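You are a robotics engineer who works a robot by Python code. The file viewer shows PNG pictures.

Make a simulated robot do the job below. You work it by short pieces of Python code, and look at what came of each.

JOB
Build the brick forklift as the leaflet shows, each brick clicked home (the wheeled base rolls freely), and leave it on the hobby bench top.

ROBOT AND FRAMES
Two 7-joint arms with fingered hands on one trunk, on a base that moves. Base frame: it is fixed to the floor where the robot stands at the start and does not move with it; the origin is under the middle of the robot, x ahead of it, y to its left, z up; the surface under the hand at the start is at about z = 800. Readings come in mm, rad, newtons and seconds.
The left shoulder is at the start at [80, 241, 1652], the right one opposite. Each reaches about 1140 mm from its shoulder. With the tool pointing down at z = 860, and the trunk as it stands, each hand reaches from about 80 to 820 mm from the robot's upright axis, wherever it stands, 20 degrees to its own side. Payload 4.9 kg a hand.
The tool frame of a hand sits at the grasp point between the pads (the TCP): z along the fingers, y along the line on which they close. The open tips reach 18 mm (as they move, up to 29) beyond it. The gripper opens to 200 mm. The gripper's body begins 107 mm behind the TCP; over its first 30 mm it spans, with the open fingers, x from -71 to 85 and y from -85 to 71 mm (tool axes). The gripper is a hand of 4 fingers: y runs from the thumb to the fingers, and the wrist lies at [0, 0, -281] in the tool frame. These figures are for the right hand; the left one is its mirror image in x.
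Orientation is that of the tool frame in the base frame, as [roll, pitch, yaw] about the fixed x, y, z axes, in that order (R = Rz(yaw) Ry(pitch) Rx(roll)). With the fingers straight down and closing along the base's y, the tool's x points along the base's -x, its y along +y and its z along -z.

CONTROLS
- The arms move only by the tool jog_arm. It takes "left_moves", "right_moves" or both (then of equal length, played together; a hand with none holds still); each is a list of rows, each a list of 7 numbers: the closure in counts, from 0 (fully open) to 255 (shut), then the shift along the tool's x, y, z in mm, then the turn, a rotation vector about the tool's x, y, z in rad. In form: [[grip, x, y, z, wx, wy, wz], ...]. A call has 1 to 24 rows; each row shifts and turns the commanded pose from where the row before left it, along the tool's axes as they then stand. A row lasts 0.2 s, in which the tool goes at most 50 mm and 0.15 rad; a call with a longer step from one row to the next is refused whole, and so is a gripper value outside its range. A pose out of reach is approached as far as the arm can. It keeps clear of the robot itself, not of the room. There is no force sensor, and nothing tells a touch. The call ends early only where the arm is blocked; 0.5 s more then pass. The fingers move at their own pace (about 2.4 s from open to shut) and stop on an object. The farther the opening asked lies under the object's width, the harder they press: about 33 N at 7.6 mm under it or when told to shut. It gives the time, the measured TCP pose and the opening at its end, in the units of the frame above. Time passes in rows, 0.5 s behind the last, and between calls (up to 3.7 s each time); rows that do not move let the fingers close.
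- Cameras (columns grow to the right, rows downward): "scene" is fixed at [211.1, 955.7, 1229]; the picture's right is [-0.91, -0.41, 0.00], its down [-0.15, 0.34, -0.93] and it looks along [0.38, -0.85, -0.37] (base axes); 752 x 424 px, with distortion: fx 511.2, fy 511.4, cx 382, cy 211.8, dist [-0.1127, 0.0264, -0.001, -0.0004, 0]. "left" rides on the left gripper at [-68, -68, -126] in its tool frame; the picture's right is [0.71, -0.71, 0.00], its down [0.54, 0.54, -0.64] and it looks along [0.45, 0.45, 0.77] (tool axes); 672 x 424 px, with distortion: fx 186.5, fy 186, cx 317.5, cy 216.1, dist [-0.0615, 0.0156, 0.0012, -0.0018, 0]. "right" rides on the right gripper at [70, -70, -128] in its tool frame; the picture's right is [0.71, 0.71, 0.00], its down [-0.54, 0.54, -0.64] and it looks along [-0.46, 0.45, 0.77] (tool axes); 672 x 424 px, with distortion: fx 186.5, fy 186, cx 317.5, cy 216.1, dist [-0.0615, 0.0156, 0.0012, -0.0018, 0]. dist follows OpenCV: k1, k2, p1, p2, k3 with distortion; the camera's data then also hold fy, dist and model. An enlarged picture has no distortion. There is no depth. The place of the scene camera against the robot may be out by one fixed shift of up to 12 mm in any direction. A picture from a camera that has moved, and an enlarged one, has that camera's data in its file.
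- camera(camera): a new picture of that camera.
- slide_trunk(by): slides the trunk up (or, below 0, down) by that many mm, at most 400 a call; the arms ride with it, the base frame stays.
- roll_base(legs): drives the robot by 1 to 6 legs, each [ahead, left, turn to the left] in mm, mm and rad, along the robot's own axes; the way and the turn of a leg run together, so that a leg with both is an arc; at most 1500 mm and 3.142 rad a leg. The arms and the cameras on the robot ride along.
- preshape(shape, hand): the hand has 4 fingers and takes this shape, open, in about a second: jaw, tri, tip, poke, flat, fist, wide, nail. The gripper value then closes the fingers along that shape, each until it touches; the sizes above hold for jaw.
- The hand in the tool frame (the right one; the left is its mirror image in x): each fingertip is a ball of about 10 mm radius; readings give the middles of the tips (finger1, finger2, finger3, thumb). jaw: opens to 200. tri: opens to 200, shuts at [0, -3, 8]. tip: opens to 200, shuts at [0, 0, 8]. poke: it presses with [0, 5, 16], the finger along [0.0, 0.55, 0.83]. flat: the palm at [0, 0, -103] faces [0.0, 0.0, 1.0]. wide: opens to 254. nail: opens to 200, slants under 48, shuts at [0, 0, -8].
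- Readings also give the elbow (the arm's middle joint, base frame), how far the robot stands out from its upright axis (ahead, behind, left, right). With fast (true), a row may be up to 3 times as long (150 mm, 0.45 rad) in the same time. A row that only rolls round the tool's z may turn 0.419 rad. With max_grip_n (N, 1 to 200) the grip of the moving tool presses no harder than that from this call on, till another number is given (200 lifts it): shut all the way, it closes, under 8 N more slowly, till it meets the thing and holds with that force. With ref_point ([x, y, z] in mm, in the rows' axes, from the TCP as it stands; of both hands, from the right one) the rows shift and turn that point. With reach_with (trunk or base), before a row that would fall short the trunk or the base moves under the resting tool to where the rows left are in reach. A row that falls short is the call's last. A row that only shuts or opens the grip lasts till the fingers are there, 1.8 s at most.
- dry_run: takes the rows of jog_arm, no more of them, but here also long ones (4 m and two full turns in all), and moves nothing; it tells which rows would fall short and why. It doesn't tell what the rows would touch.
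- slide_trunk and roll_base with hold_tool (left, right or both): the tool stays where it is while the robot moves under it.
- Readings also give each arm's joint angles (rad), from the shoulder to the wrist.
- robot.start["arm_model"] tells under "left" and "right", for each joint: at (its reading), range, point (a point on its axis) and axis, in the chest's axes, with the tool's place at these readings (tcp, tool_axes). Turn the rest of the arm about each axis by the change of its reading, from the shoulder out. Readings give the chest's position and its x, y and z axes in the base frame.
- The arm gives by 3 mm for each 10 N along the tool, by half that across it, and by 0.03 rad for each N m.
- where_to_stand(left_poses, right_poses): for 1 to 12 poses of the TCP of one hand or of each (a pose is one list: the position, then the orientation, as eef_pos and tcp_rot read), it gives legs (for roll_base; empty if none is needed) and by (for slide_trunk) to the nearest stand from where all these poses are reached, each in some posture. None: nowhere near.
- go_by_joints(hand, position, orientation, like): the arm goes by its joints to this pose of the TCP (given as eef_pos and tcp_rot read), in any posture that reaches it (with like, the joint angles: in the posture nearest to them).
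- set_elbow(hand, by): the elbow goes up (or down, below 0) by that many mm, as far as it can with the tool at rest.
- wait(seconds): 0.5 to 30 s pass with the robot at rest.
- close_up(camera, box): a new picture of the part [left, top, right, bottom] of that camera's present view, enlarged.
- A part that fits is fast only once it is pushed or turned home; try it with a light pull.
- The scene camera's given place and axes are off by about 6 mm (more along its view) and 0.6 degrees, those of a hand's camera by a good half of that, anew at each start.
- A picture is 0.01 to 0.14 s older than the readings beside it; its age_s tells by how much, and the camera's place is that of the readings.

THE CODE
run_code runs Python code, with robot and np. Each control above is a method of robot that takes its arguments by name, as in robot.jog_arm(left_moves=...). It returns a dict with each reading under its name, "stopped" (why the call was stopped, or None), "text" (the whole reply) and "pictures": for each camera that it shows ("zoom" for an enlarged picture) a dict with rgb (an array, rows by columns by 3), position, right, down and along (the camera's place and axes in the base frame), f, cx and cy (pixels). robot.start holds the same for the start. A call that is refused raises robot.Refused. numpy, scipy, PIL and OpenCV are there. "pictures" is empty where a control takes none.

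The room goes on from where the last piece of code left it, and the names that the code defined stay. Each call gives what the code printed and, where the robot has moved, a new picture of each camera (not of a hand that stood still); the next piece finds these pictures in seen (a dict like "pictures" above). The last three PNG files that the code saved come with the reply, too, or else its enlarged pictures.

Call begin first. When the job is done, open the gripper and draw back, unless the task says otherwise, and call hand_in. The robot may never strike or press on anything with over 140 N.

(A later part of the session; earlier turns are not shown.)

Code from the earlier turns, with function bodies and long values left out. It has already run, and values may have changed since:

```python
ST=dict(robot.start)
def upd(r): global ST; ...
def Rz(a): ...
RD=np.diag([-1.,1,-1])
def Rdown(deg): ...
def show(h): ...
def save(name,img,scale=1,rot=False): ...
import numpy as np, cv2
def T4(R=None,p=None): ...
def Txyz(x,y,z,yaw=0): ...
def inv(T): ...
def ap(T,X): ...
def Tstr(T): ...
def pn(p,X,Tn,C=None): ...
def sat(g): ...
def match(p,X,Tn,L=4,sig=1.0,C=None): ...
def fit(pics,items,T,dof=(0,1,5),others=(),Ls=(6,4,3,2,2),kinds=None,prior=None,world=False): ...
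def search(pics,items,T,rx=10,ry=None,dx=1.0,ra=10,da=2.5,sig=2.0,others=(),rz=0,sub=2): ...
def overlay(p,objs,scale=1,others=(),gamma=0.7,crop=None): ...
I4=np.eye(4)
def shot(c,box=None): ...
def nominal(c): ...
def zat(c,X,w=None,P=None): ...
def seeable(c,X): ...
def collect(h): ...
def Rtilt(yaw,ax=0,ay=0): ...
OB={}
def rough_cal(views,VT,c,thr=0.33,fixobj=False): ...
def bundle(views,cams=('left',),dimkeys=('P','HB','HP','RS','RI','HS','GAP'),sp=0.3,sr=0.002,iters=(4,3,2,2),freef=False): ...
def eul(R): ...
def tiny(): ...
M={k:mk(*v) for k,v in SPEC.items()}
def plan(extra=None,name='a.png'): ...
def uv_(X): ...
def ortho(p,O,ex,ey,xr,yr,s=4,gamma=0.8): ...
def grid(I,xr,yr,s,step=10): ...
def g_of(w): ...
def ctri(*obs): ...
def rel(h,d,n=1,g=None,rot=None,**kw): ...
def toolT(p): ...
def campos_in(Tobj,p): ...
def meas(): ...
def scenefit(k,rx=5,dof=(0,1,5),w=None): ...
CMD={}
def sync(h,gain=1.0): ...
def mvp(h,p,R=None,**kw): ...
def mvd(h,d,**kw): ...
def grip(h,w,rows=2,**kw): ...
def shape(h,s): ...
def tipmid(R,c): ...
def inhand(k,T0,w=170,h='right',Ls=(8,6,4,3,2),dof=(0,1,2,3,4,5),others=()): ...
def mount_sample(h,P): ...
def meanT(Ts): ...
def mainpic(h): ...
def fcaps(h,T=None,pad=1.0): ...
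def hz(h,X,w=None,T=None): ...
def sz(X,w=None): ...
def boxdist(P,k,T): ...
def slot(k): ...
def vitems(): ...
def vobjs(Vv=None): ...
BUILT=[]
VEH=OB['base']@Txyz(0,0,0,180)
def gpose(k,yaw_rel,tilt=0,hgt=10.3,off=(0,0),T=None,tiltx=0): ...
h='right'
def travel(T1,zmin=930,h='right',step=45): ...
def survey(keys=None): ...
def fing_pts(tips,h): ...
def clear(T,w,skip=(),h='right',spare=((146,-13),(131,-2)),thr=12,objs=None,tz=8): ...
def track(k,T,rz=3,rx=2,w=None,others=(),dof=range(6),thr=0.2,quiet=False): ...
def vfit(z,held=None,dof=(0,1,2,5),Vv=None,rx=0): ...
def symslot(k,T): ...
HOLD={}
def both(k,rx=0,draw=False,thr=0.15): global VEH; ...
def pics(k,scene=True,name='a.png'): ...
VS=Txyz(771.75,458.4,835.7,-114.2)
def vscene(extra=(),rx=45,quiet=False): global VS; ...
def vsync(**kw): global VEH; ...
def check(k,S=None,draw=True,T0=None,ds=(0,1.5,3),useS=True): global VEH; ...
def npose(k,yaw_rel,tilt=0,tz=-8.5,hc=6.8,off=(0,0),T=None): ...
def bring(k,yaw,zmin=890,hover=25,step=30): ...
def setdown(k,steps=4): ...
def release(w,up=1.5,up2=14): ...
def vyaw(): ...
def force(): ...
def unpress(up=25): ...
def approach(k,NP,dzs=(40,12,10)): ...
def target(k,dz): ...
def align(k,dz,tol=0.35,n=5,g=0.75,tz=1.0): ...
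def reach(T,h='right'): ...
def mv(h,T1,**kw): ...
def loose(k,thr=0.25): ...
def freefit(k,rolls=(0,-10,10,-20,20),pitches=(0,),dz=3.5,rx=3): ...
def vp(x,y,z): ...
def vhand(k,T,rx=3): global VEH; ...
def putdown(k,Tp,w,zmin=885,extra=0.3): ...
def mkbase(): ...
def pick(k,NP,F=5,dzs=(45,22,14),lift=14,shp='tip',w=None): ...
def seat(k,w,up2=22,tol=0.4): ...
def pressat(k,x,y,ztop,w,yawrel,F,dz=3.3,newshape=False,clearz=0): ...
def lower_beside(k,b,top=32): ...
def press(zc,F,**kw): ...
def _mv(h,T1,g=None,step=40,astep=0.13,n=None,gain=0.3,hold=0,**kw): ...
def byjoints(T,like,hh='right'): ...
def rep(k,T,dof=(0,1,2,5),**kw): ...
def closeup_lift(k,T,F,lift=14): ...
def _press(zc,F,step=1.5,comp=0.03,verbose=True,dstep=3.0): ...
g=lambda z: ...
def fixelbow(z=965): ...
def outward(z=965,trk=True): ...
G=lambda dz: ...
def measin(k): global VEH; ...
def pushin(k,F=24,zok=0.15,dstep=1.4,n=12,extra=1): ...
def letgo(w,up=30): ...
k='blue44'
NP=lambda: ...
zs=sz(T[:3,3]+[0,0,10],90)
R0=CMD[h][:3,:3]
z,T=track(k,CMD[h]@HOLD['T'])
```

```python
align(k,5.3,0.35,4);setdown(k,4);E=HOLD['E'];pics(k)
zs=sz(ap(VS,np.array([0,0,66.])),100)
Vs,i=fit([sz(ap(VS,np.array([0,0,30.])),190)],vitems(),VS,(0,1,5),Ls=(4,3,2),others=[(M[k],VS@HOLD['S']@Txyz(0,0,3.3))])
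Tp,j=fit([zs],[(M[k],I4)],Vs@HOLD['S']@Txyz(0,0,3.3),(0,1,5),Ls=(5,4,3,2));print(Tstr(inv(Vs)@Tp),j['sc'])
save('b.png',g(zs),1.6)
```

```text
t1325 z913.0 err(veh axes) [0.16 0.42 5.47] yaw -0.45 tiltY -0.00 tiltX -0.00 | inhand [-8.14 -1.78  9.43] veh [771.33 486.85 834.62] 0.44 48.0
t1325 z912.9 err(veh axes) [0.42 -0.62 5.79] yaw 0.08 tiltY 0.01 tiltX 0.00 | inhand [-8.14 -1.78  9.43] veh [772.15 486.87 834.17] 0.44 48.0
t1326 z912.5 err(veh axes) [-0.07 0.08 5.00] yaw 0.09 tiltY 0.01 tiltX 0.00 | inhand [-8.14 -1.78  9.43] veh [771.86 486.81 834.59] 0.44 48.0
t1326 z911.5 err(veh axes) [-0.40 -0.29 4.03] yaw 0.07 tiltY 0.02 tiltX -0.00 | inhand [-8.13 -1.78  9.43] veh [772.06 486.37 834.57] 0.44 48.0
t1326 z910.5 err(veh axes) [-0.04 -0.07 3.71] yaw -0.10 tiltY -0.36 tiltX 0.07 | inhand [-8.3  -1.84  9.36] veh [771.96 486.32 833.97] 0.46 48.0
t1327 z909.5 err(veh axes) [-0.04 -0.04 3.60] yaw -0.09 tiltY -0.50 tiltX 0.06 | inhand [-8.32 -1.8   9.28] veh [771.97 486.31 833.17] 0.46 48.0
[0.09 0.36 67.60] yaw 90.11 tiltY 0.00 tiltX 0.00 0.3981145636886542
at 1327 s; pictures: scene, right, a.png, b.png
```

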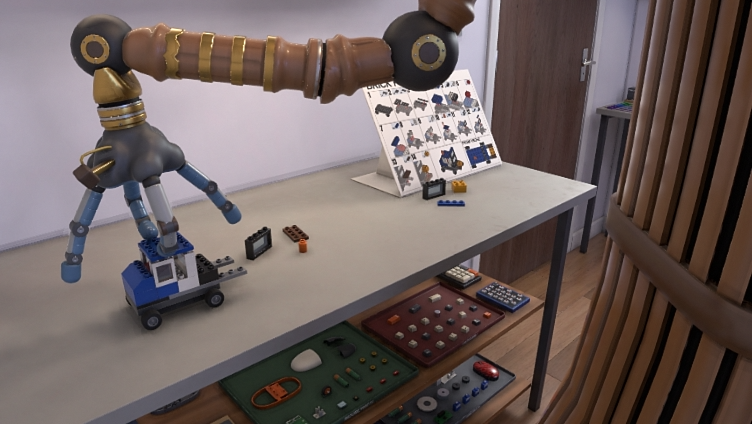

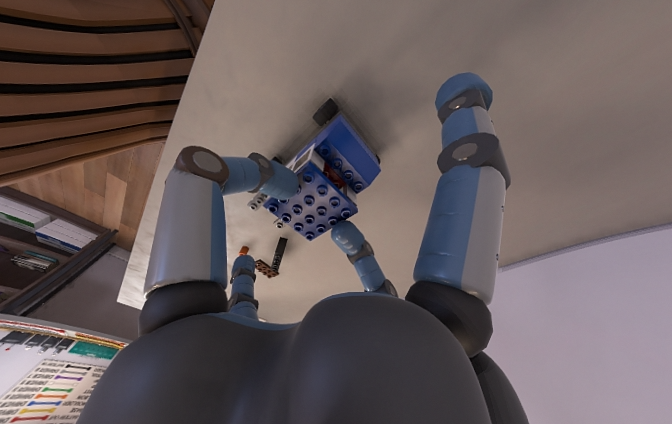

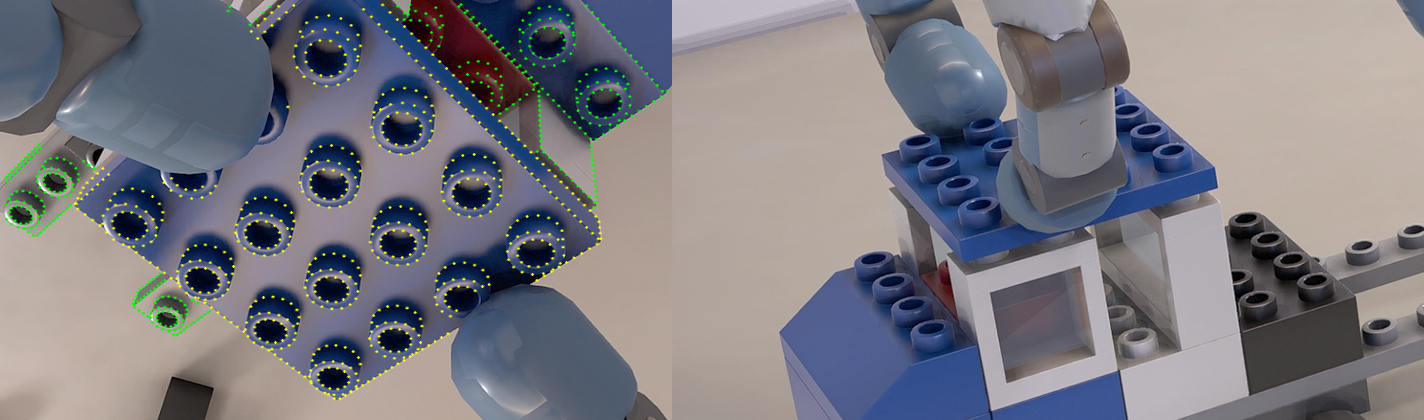

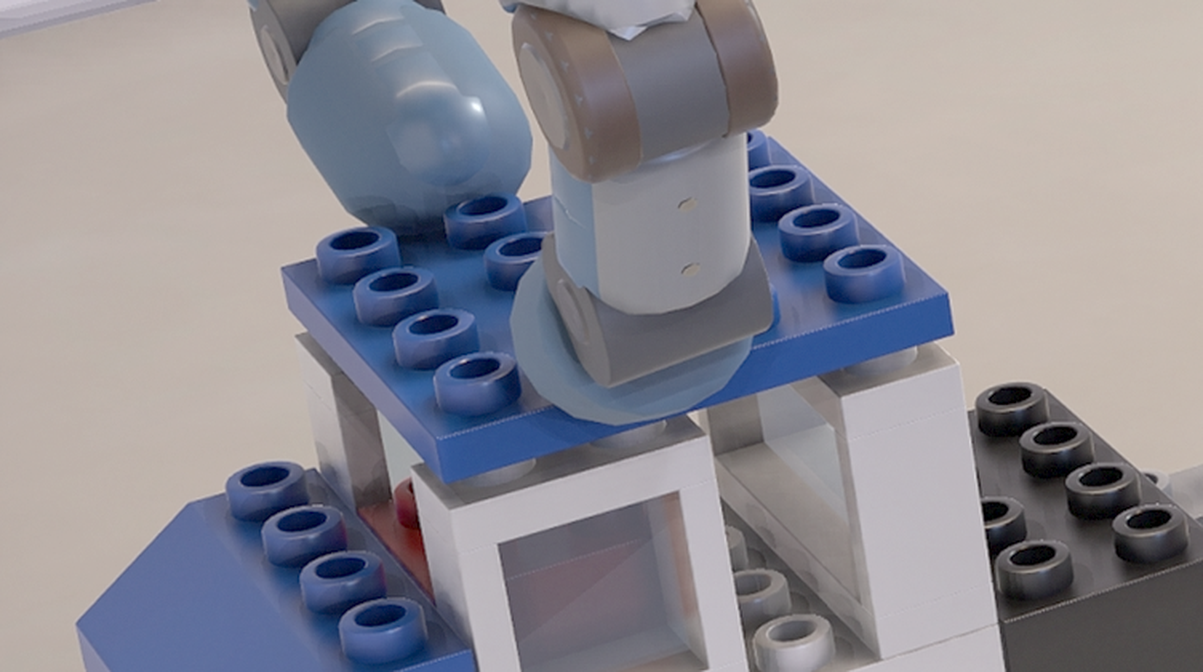

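```python
mvd(h,[0,0,-1],gain=0);E=both(k)
mv(h,T4(None,[0,0,3.5])@CMD[h],g=g_of(58),n=1,hold=2,gain=0);print(ST[h+'_fingertips'])
mvd(h,[0,0,28],step=5,gain=0)
vsync(extra=[(M[k],VS@HOLD['S']@Txyz(0,0,3.3))],quiet=True);vhand(k,VEH@HOLD['S']@Txyz(0,0,3.3));z,T,E,sc=freefit(k,rolls=(0,),rx=1.8)
zs=sz(ap(VS,np.array([0,0,66.])),100)
save('a.png',np.hstack([overlay(z,[(M[k],T,(255,255,0))]+vobjs())[:420],g(zs)]))
```

```text
t1327 z908.5 err(veh axes) [-0.02 -0.04 3.45] yaw -0.02 tiltY -0.48 tiltX -0.03 | inhand [-8.33 -1.78  8.95] veh [772.02 486.32 832.64] 0.46 48.1
[[135.0, 0.1, -5.7], [0.0, 38.7, -2.1], [-137.0, 0.4, -6.0], [-0.3, -39.2, 0.0]]
veh [772.43 486.52 834.56] yaw -115.00 0.46 tcp in veh [ -8.76   1.75 105.43]
free blue44 [-0.12 0.01 3.63] yaw 0.05 tiltY -0.51 tiltX -0.05 0.44
at 1330 s; pictures: scene, right, a.png
```

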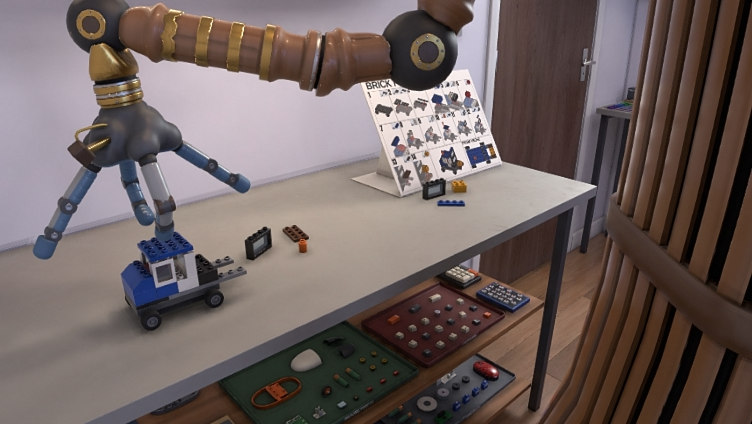

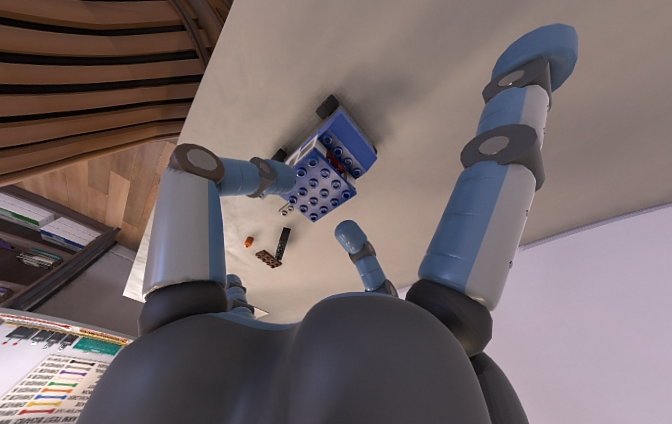

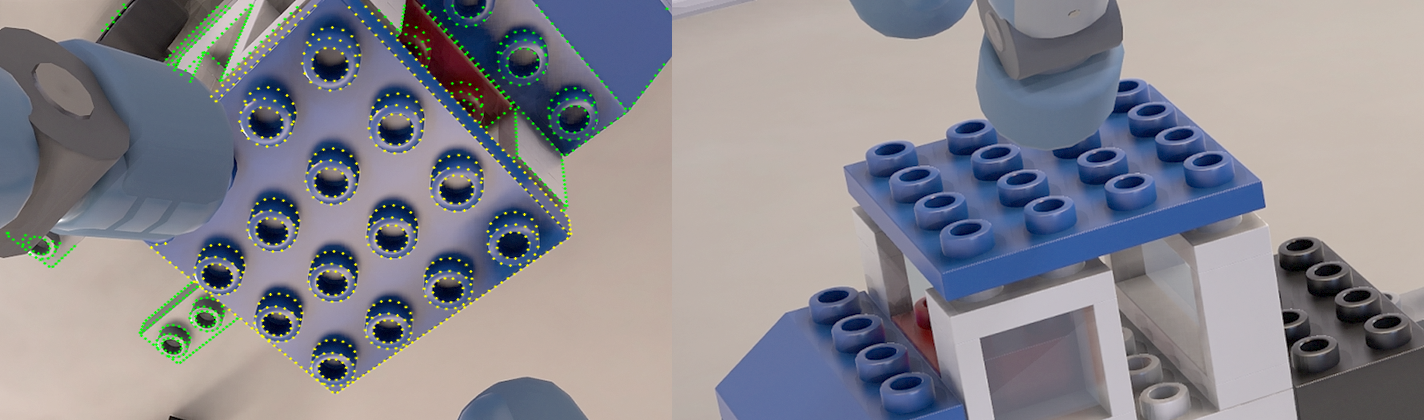

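```python
ok=pressat(k,0.5,0,70.4,12,0,54,dz=3.6,newshape=True);print(ok)
zs=sz(ap(VS,np.array([0,0,50.])),110);save('b.png',g(zs),1.6)
```

```text
grip 12 -> 11.4 [0.0, 15.9, 8.3] [0.0, -15.8, 8.2]
veh [772.17 486.46 833.47] yaw -114.99 0.48 tcp in veh [  1.91   1.99 110.75]
veh [772.35 486.68 833.87] yaw -115.35 0.47 tcp in veh [ 0.77 -0.06 97.8 ]
tips under load [-0.8, 15.5, 7.6] [0.2, -14.5, 7.2]
press (dz,F): [(4.1, 2), (3.2, 9), (3.1, 18), (3.0, 28), (1.0, 31), (0.5, 40), (-1.5, 43), (-1.5, 53)]
grip 90 -> 89.5 [1.2, 54.7, 8.2] [0.1, -55.3, 8.3]
  hand blue44 err [-0.05 0.03 0.16] yaw 0.10 tiltY 0.18 tiltX -0.08 sc 0.44 0.47 veh [771.04 485.51 835.27] yaw -115.24
  scene blue44 err [0.02 -0.00 -0.11] yaw 0.06 tiltY 0.13 tiltX 0.08 sc 0.46 0.4 veh [773.54 486.07 835.70] yaw -115.10
True
at 1356 s; pictures: scene, right, a.png, b.png
```

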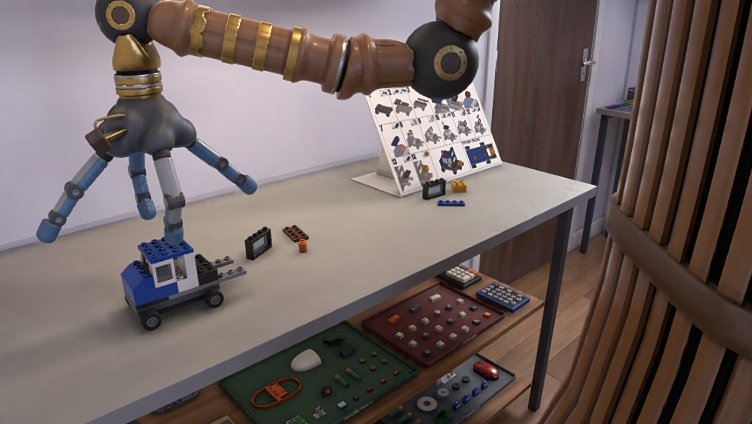

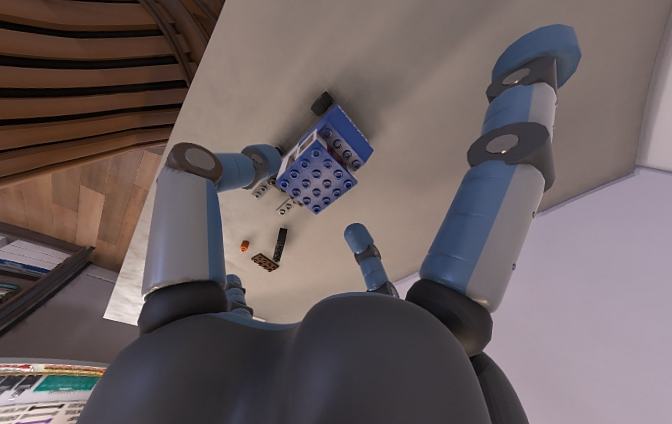

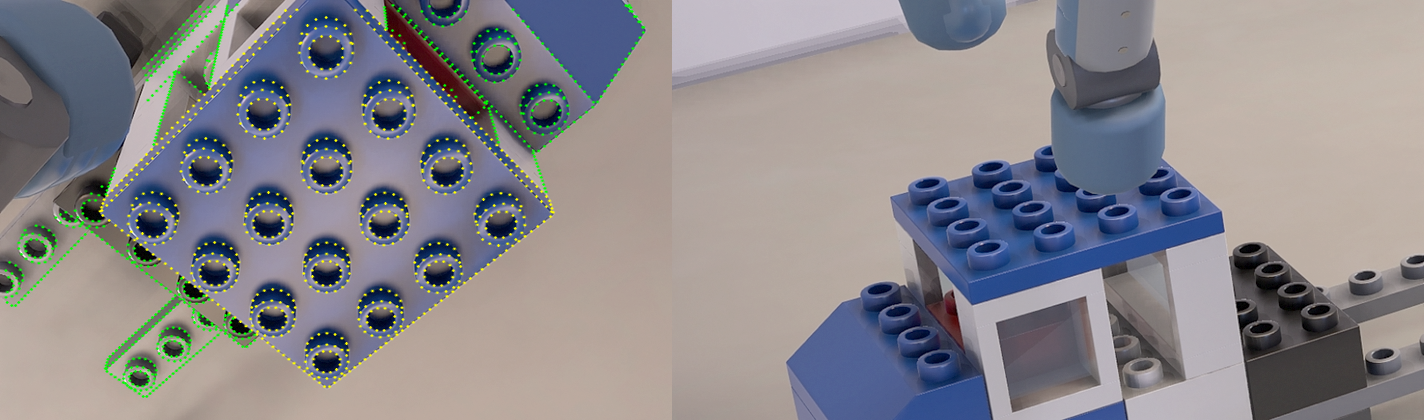

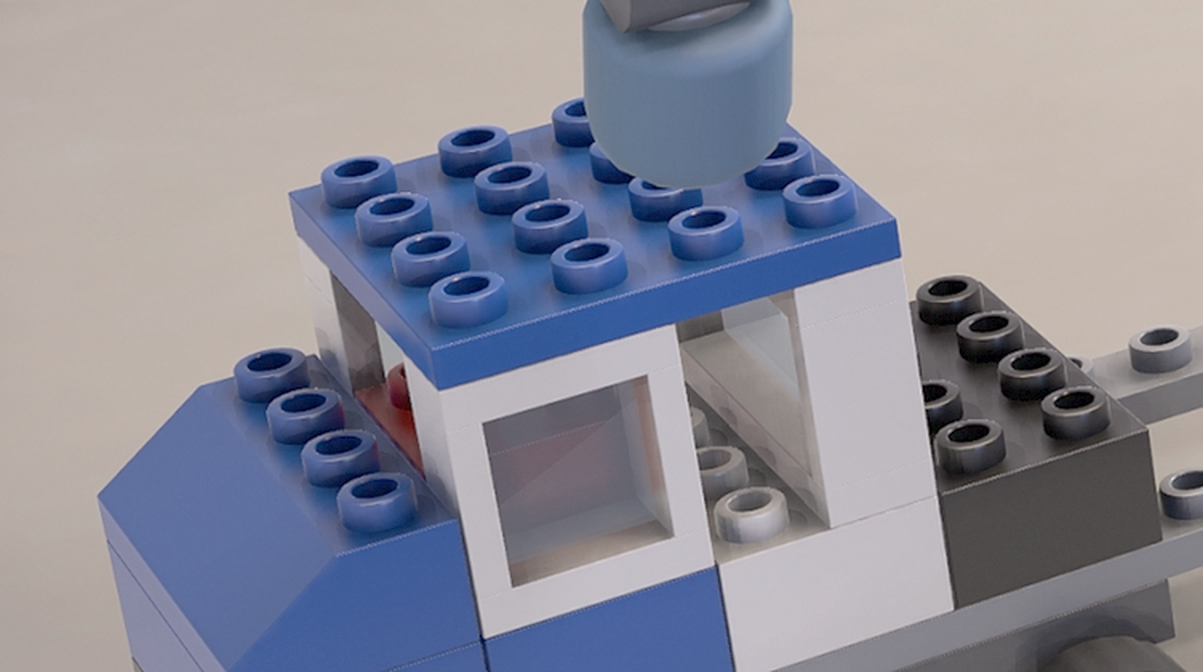

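```python
BUILT.append(k);OB.pop(k)
r=robot.close_up(camera='scene',box=[455,130,515,175]);save('a.png',r['pictures']['zoom']['rgb'],1.5)
r=robot.close_up(camera='scene',box=[425,108,475,150]);save('b.png',r['pictures']['zoom']['rgb'],1.5)
k='orange'
for yr in range(-210,-10,15):
    print(yr,clear(gpose(k,yr,0,12.5),30,(k,),spare=((146,-13),(130,0),(121,5)),thr=20))
```

```text
-210 {'s+:brown': 4.8, 's+:table': 5.0, 's-:table': 5.0}
-195 {'s+:table': 5.0, 's-:table': 5.0}
-180 {'s+:table': 5.0, 'f:brown': 17.0, 's-:table': 5.0}
-165 {'s+:table': 5.0, 'f:brown': 11.5, 's-:table': 5.0}
-150 {'s+:blkwinA': 12.8, 's+:table': 5.0, 'f:brown': 7.8, 's-:table': 5.0}
-135 {'s+:blkwinA': -0.1, 's+:table': 5.0, 'f:brown': 5.8, 's-:table': 5.0}
-120 {'s+:blkwinA': 17.1, 's+:table': 5.0, 'f:brown': 5.4, 's-:table': 5.0}
-105 {'s+:table': 5.0, 'f:brown': 8.7, 'f:blkwinA': 17.0, 's-:table': 5.0}
-90 {'s+:table': 5.0, 'f:brown': 15.0, 'f:blkwinA': 7.1, 's-:table': 5.0}
-75 {'s+:table': 5.0, 'f:blkwinA': 5.8, 's-:table': 5.0}
-60 {'s+:table': 5.0, 'f:blkwinA': 9.4, 's-:brown': 12.7, 's-:table': 5.0}
-45 {'s+:table': 5.0, 'f:blkwinA': 16.0, 's-:brown': 1.0, 's-:table': 5.0}
-30 {'s+:table': 5.0, 's-:brown': 4.8, 's-:table': 5.0}
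-15 {'s+:table': 5.0, 's-:table': 5.0}
at 1356 s; pictures: a.png, b.png
```

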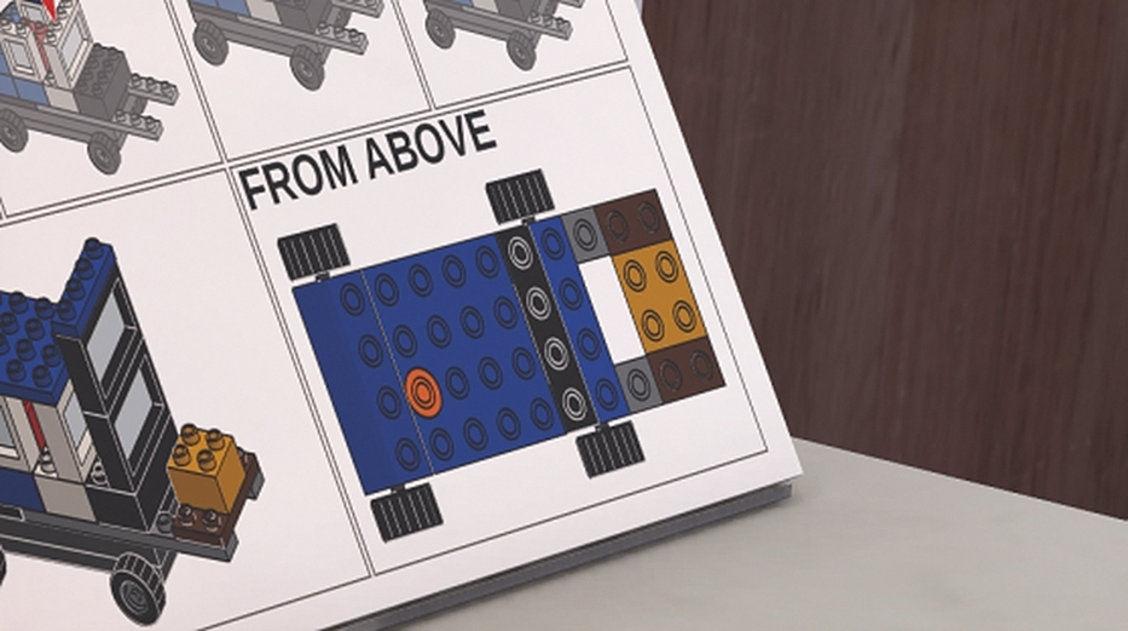

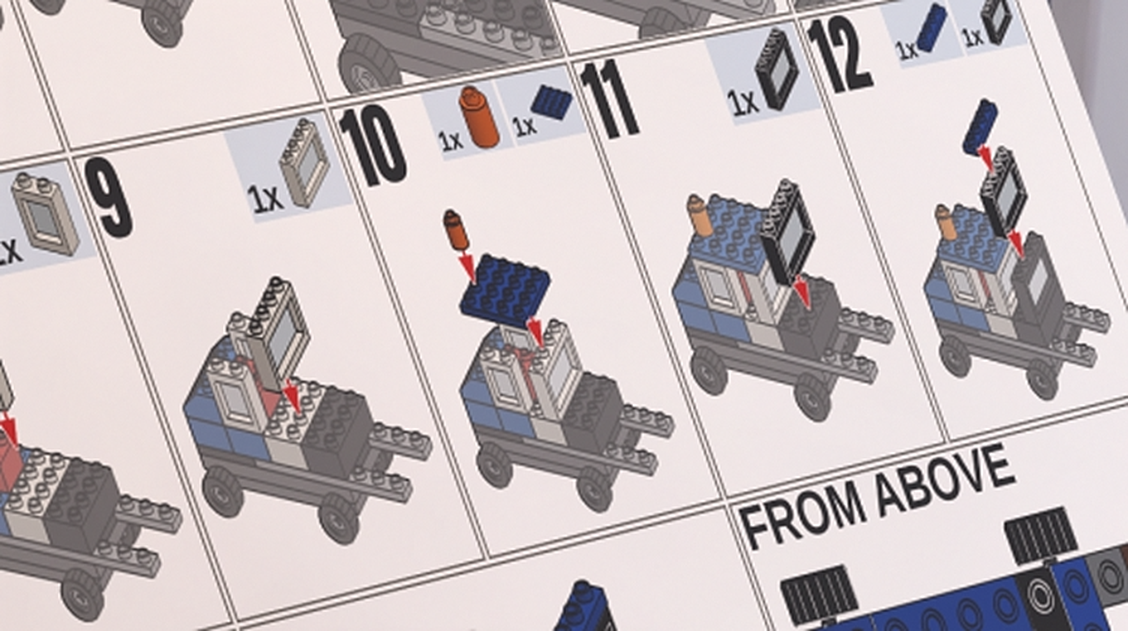

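```python
if '_fit' not in globals():
    _fit=fit
    def fit(pics,items,T,dof=(0,1,5),**kw):
        if len(items)==1 and items[0][0].kind=='round': dof=[d for d in dof if d!=5]
        return _fit(pics,items,T,dof,**kw)
k='orange';OB[k]=Txyz(OB[k][0,3],OB[k][1,3],802.6,-15)
NP=lambda:gpose(k,0,0,14.8)
mvd(h,[0,0,965-CMD[h][2,3]],step=15)
travel(T4(Rdown(-60),[720,280,960]),zmin=960,step=40)
z,T=pick(k,NP,4,dzs=(45,24,14),lift=10,w=28)
zs=sz(T[:3,3]+[0,0,10],90)
save('a.png',np.hstack([overlay(z,[(M[k],T,(255,255,0))])[:420],g(zs)]))
```

```text
grip 28 -> 26.7 [0.5, 19.8, 7.0] [0.1, -21.5, 7.0]
right [698.1 233.9 870.5] [ -0.15   0.11 -14.99] open 27.2 q [-0.08 -0.14  0.25  1.85  0.04 -1.71 -1.05] t 1363.0
orange [696.89 232.99 803.27] yaw -15.00 tiltY 0.00 tiltX 0.00 | tool [-1.01 -0.74 -67.16] yaw -0.00 tiltY -0.03 tiltX 0.04 0.41
orange [697.30 233.32 802.85] yaw -15.00 tiltY 0.00 tiltX 0.00 | tool [0.31 0.43 -47.22] yaw 0.00 tiltY 0.00 tiltX 0.00 0.39
orange [697.27 233.89 802.48] yaw -15.00 tiltY 0.00 tiltX 0.00 | tool [-0.18 0.54 -37.18] yaw 0.00 tiltY 0.00 tiltX 0.00 0.43
825.3 in tool [-0.20 0.18 -22.51] yaw 0.00 tiltY 0.00 tiltX 0.00 [-0.6, 23.2, 8.5] [-0.2, -23.9, 8.0] 27.2
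grip 0 -> 7.4 [-0.4, 15.3, 9.1] [0.3, -14.9, 9.0]
t1367.6 z825.3 orange in tool [-0.17 -0.25 -23.07] yaw -0.00 tiltY -0.36 tiltX 0.27 0.42 7.4
t1368.6 z835.3 orange in tool [0.64 0.70 -25.20] yaw -0.00 tiltY 1.01 tiltX -0.31 0.41 7.3
[[126.7, -0.1, -0.5], [-0.4, 15.3, 9.1], [-133.4, 0.4, -2.4], [0.3, -14.9, 9.0]]
at 1369 s; pictures: scene, right, a.png
```

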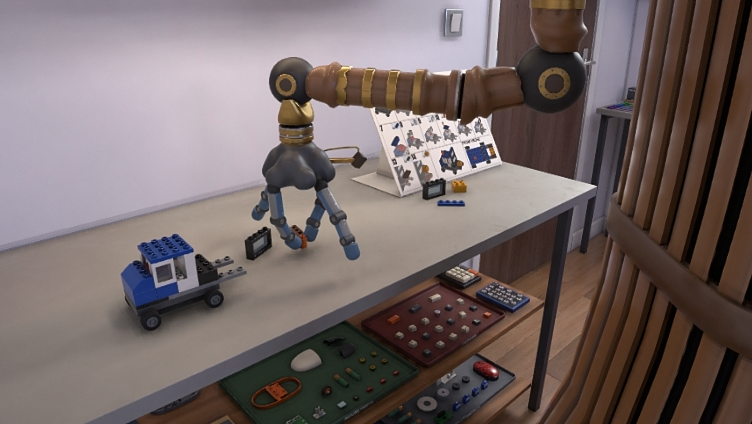

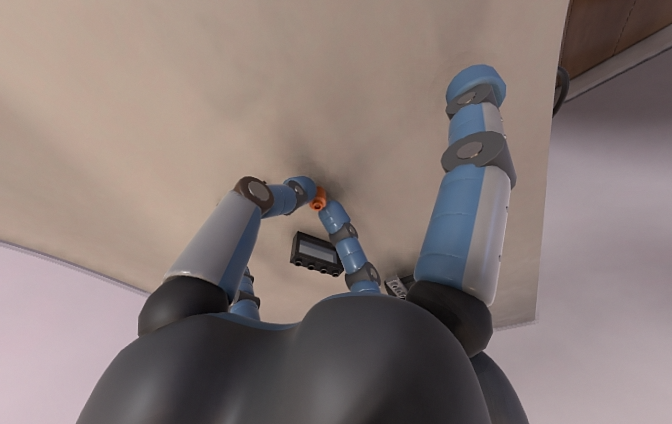

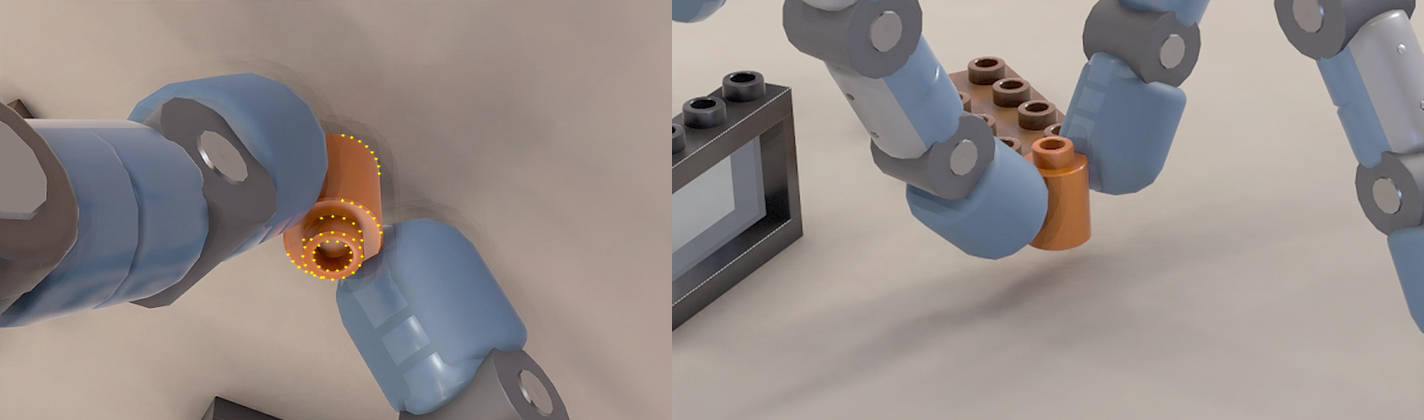

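```python
def shiftpic(p,D):
    q=dict(p);q['position']=ap(D,np.array(p['position'],float))
    for a in('right','down','along'): q[a]=D[:3,:3]@np.array(p[a],float)
    return q
def both2(k,rx=0,w=80):
    global VEH,VS
    S=HOLD['S'];T=CMD[h]@HOLD['T'];cv=np.array([S[0,3]*0.6,0,S[2,3]*0.8])
    z=hz(h,ap(T,np.array([0,0,M[k].H*0.6])),max(100,w));z2=hz(h,ap(VEH,cv),200)
    Vv,i=vfit([z,z2],(M[k],T),rx=rx)
    if i['sc']<0.25: Vv,i=vfit([z,z2],(M[k],T),rx=5)
    assert i['sc']>0.2
    Ts=VS@inv(Vv)@T;s1=sz(ap(Ts,np.array([0,0,M[k].H*0.3])),w+20);s2=sz(ap(VS,np.array([10,0,40.])),190)
    Vs,j=fit([s2],vitems(),VS,(0,1,5),Ls=(6,4,3,2),others=[(M[k],Ts)])
    if j['sc']<0.25:
        vscene(extra=[(M[k],Ts)],rx=20,quiet=True);Vs=VS
    Vs2,j=fit([s1,s2],vitems(),Vs,(0,1,2,5),Ls=(3,2),others=[(M[k],Ts)],prior=(Vs,np.r_[1,1,.5,.05,.05,.05]));VS=Vs
    s1=shiftpic(s1,Vv@inv(Vs2));VEH=Vv;OB['base']=VEH
    oth=[(m_,t_@Txyz(0,0,-0.8)) for m_,t_ in vobjs()]
    Tp,q=fit([z,s1],[(M[k],I4)],T,range(6),others=oth,Ls=(12,8,6,4,3,2))
    HOLD['T']=inv(CMD[h])@Tp;Sw=VEH@S
    E=T4(VEH[:3,:3].T)@T4(None,Tp[:3,3]-Sw[:3,3])@T4(Tp[:3,:3]@Sw[:3,:3].T@VEH[:3,:3])
    print('t%.0f z%.1f err2'%(ST['time'],CMD[h][2,3]),Tstr(E),'| ih',HOLD['T'][:3,3],'sc %.2f %.2f %.2f'%(q['sc'],i['sc'],j['sc']),'F',round(force()),'veh',VEH[:3,3])
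    HOLD['E']=E;HOLD['z']=(z,z2,Tp);HOLD['s']=s1
    return E
def pics2(k):
    z,z2,T=HOLD['z'];save('a.png',np.hstack([overlay(z,[(M[k],T,(255,255,0))]+vobjs())[:420],overlay(HOLD['s'],[(M[k],T,(255,255,0))]+vobjs())[:420]]))
HOLD['T']=inv(T4(RD))@Txyz(0,0,-23.2)
grip(h,0,rows=3,max_grip_n=6)
both1=both
mvd(h,[0,0,100],step=15);travel(T4(Rdown(-113),[770,300,965]),zmin=950,step=30);show(h)
if ST['right_joint angles'][1]<0.05 or abs(ST['right_joint angles'][0])>1.0: fixelbow()
vsync();HOLD['S']=slot(k);HOLD['bias']=np.zeros(3);HOLD['fixR']=None
travel(target(k,22),zmin=962,step=30);show(h);E=both2(k,rx=3);pics2(k)
```

```text
grip 0 -> 8.2 [-0.4, 15.3, 9.1] [0.3, -14.9, 9.0]
right [771.3 298.9 965.4] [  -0.21    0.06 -113.08] open 8.2 q [-0.07  0.09  0.19  1.84 -0.02 -1.93  0.7 ] t 1375.0
scene veh [773.56 486.08 835.70] yaw -115.09 til moved [-0.06 -0.11] 0.42
right [776.3 509.9 949.2] [   0.03   -0.29 -115.37] open 8.2 q [-0.32  0.31  0.11  1.51 -0.04 -1.82  1.07] t 1378.4
t1378 z950.1 err2 [1.14 2.20 19.66] yaw -0.10 tiltY 0.89 tiltX 1.36 | ih [-0.61  0.92 24.73] sc 0.41 0.43 0.42 F -3 veh [772.29 485.97 835.02]
at 1378 s; pictures: scene, right, a.png
```

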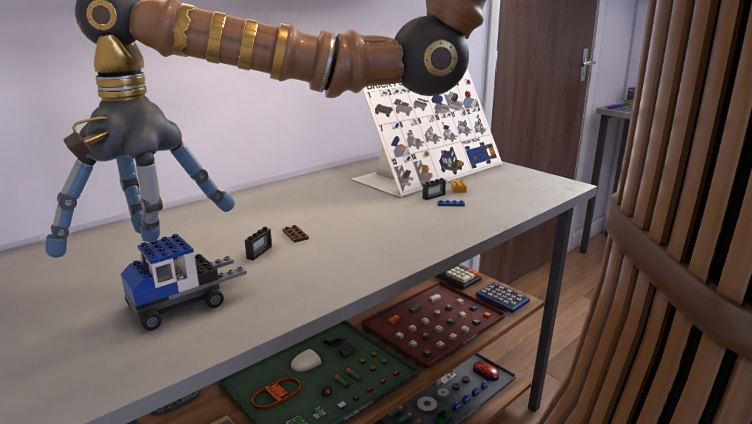

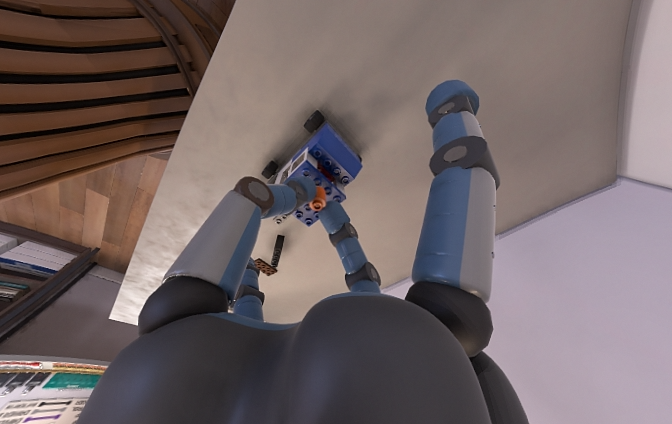

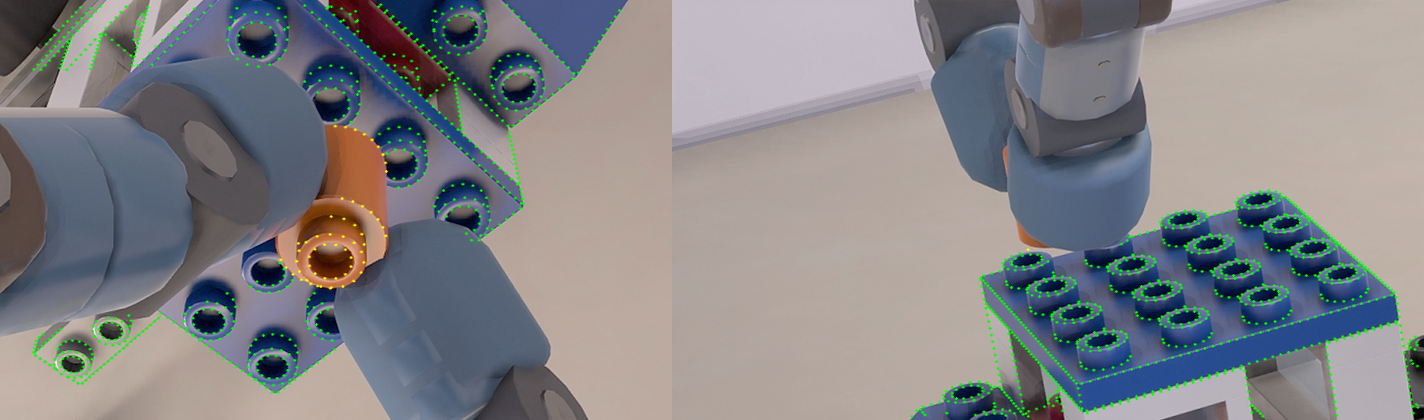

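```python
HOLD['T']=inv(T4(RD))@Txyz(0.3,0.4,-24)
HOLD['S']=slot(k)@Txyz(0,0,0,100)
mv(h,target(k,22),step=20,astep=0.14);E=both2(k,rx=3)
both=both2
align(k,12,0.6,2);align(k,7,0.5,2);pics2(k)
```

```text
t1381 z951.4 err2 [0.15 -1.63 23.09] yaw 0.10 tiltY -0.61 tiltX 0.80 | ih [ 0.44 -0.35 22.56] sc 0.35 0.44 0.41 F -3 veh [772.84 485.19 835.04]
t1382 z940.3 err2 [0.92 0.62 13.09] yaw 0.26 tiltY 0.05 tiltX -0.01 | ih [ 0.39 -0.28 22.68] sc 0.39 0.42 0.41 F 3 veh [772.63 486.35 833.84]
t1383 z939.5 err2 [-0.94 0.15 12.31] yaw 0.25 tiltY -0.22 tiltX -0.00 | ih [ 0.46 -0.42 22.57] sc 0.37 0.42 0.41 F 2 veh [771.94 485.19 833.91]
t1384 z934.2 err2 [-1.08 -1.30 6.95] yaw -0.33 tiltY 0.14 tiltX -0.07 | ih [ 0.45 -0.37 22.59] sc 0.38 0.43 0.40 F 0 veh [772.82 483.69 833.94]
t1384 z934.2 err2 [0.10 0.05 7.11] yaw -0.37 tiltY -0.01 tiltX -0.07 | ih [ 0.43 -0.34 22.68] sc 0.37 0.43 0.41 F 4 veh [772.79 484.19 833.73]
at 1384 s; pictures: scene, right, a.png
```

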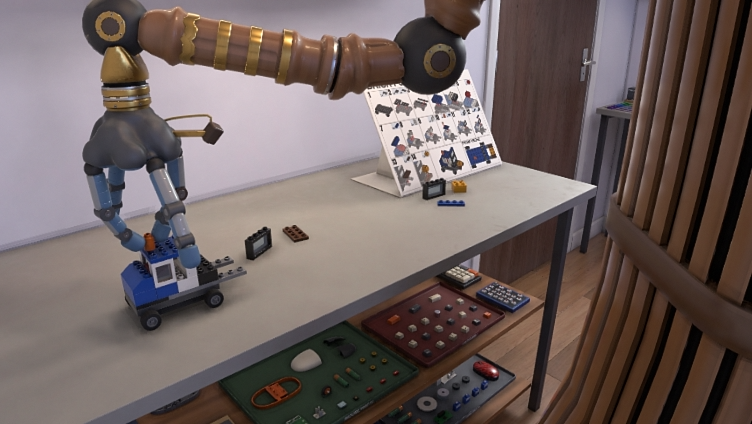

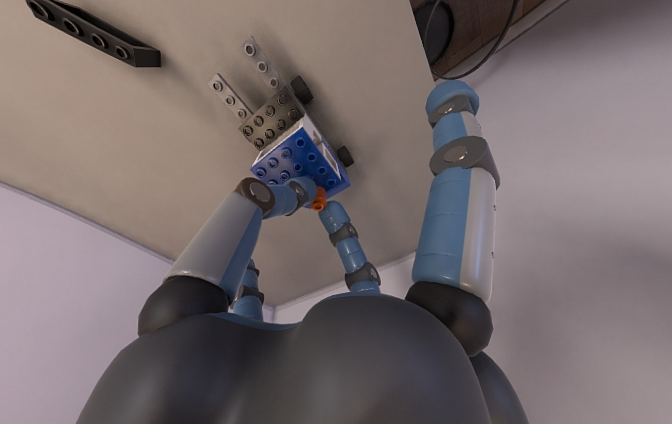

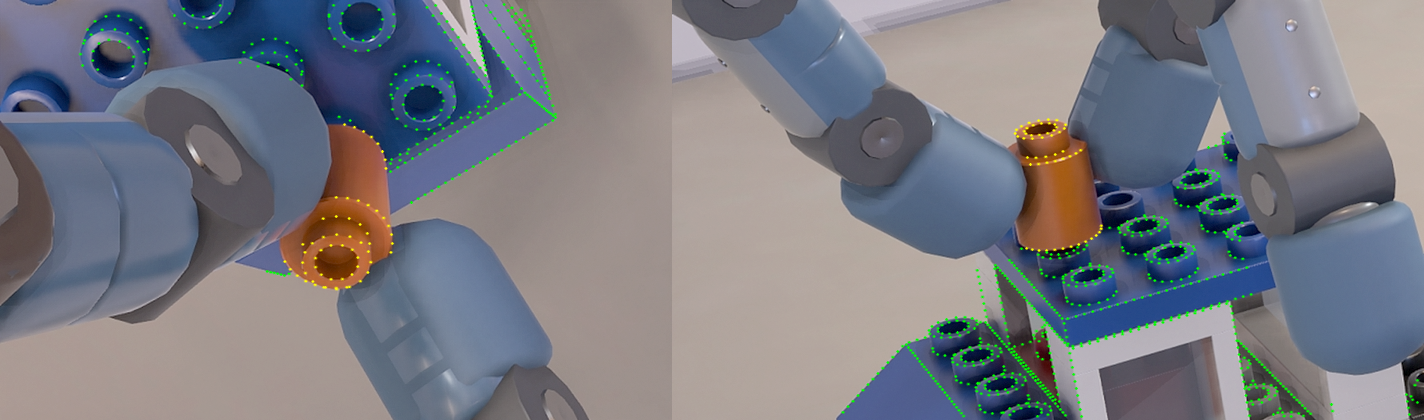

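```python
align(k,5.4,0.35,4);setdown(k,4);E=HOLD['E']
assert np.hypot(*E[:2,3])<0.8
for i in range(6):
    top=ap(E,np.array([0,0,19.2]));d=np.clip(-top[:2]*0.5,-0.6,0.6)*(np.abs(top[:2])>0.4)
    mvd(h,VEH[:3,:3]@np.r_[d,-1.1],step=1.5,gain=0);E=both2(k)
    if E[2,3]<0.15 or force()>14: break
pics2(k)
```

```text
t1385 z932.5 err2 [1.13 0.31 5.78] yaw 0.14 tiltY 1.61 tiltX -0.21 | ih [ 0.45 -0.93 22.09] sc 0.40 0.42 0.41 F 0 veh [772.76 484.79 833.93]
t1385 z932.2 err2 [-0.02 1.05 5.40] yaw 0.13 tiltY 0.56 tiltX -0.15 | ih [ 0.48 -1.03 22.  ] sc 0.38 0.43 0.41 F 1 veh [771.66 484.84 834.12]
t1386 z932.2 err2 [0.42 0.57 5.62] yaw 0.22 tiltY 0.22 tiltX 0.02 | ih [ 0.49 -1.   21.95] sc 0.39 0.44 0.41 F 2 veh [771.47 485.4  833.95]
t1386 z932.0 err2 [0.38 -0.28 4.69] yaw -0.05 tiltY -0.72 tiltX -0.14 | ih [ 0.81 -1.19 22.14] sc 0.39 0.44 0.41 F -1 veh [771.67 485.36 834.53]
t1387 z931.0 err2 [-0.01 -0.45 3.94] yaw -0.33 tiltY -0.53 tiltX 0.59 | ih [ 0.55 -1.17 22.14] sc 0.38 0.45 0.41 F -1 veh [772.32 485.03 834.28]
t1388 z930.0 err2 [-0.02 -0.04 3.59] yaw -0.32 tiltY 0.81 tiltX -0.43 | ih [ 0.35 -1.02 21.89] sc 0.39 0.44 0.41 F 1 veh [772.45 485.14 833.87]
t1388 z929.0 err2 [-0.05 -0.03 3.30] yaw -0.34 tiltY 1.06 tiltX 0.32 | ih [ 0.04 -1.02 21.75] sc 0.36 0.45 0.41 F 2 veh [772.75 485.05 833.3 ]
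t1389 z928.0 err2 [-0.05 -0.02 2.97] yaw -0.33 tiltY 1.04 tiltX -0.12 | ih [ 0.35 -0.92 21.55] sc 0.38 0.46 0.41 F 4 veh [772.46 485.23 832.84]
t1389 z926.9 err2 [-0.07 -0.03 2.92] yaw -0.33 tiltY 0.98 tiltX -0.76 | ih [ 0.62 -0.93 21.47] sc 0.37 0.44 0.41 F 7 veh [772.2  485.27 831.87]
t1390 z925.8 err2 [-0.11 0.01 1.21] yaw -0.35 tiltY 1.17 tiltX 0.91 | ih [ 0.07 -0.93 21.53] sc 0.38 0.46 0.41 F 10 veh [772.69 485.11 832.41]
t1390 z924.7 err2 [-0.09 -0.01 0.15] yaw -0.33 tiltY 0.93 tiltX 0.10 | ih [ 0.39 -0.96 21.49] sc 0.36 0.46 0.41 F 8 veh [772.39 485.17 832.42]
at 1390 s; pictures: scene, right, a.png
```

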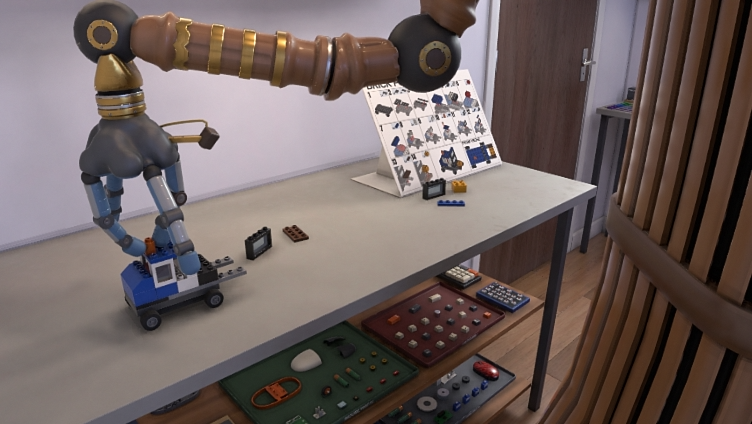

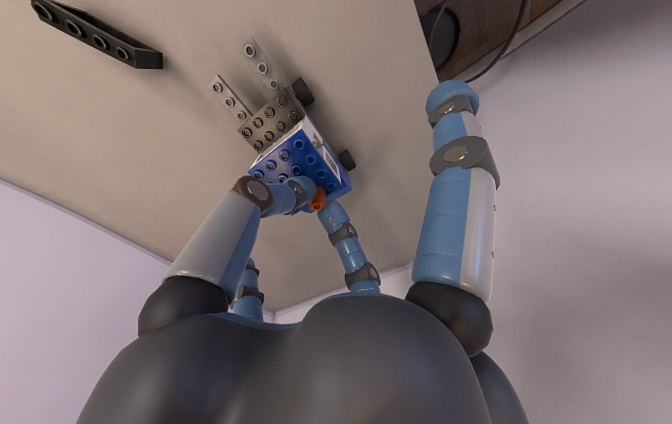

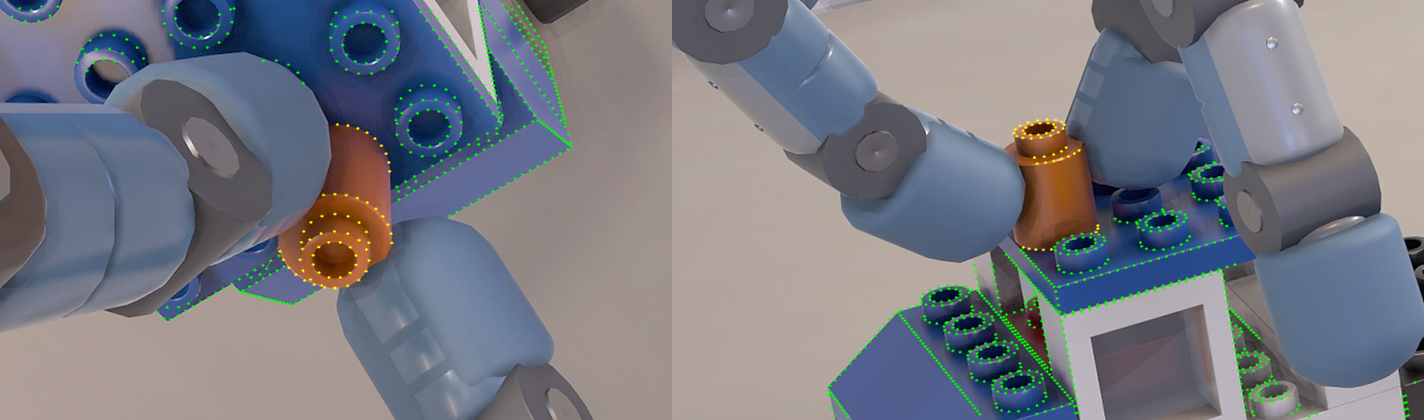

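```python
mvd(h,[0,0,-1.2],step=1.5,gain=0);E=both2(k)
mvd(h,[0,0,1.8],step=1,gain=0);E=both2(k)
grip(h,26,rows=3);mvd(h,[0,0,24],step=4,gain=0);grip(h,90);sync(h,0.5);T=check(k)
zs=sz(ap(VS,np.array([-24,-8,78.])),60);save('b.png',g(zs),1.4)
```

```text
t1390 z923.5 err2 [-0.06 0.00 0.07] yaw -0.38 tiltY 0.41 tiltX 0.60 | ih [ 0.   -1.1  21.28] sc 0.37 0.45 0.41 F 11 veh [772.75 484.96 831.5 ]
t1391 z925.3 err2 [-0.06 0.01 0.06] yaw -0.33 tiltY 0.44 tiltX 0.60 | ih [ 0.26 -1.08 21.44] sc 0.38 0.45 0.41 F 5 veh [772.47 485.06 833.15]
grip 26 -> 27.0 [0.1, 22.7, 8.6] [0.6, -22.5, 7.8]
grip 90 -> 90.3 [-0.6, 54.8, 7.2] [-0.7, -54.5, 7.9]
  hand orange err [-0.00 -0.01 0.14] yaw 0.01 tiltY 0.48 tiltX 0.66 sc 0.48 0.43 veh [770.42 480.67 834.65] yaw -115.12
  scene orange err [0.00 -0.00 -0.25] yaw -0.00 tiltY 0.68 tiltX 0.04 sc 0.4 0.4 veh [771.38 481.74 835.70] yaw -115.09
at 1396 s; pictures: scene, right, a.png, b.png
```

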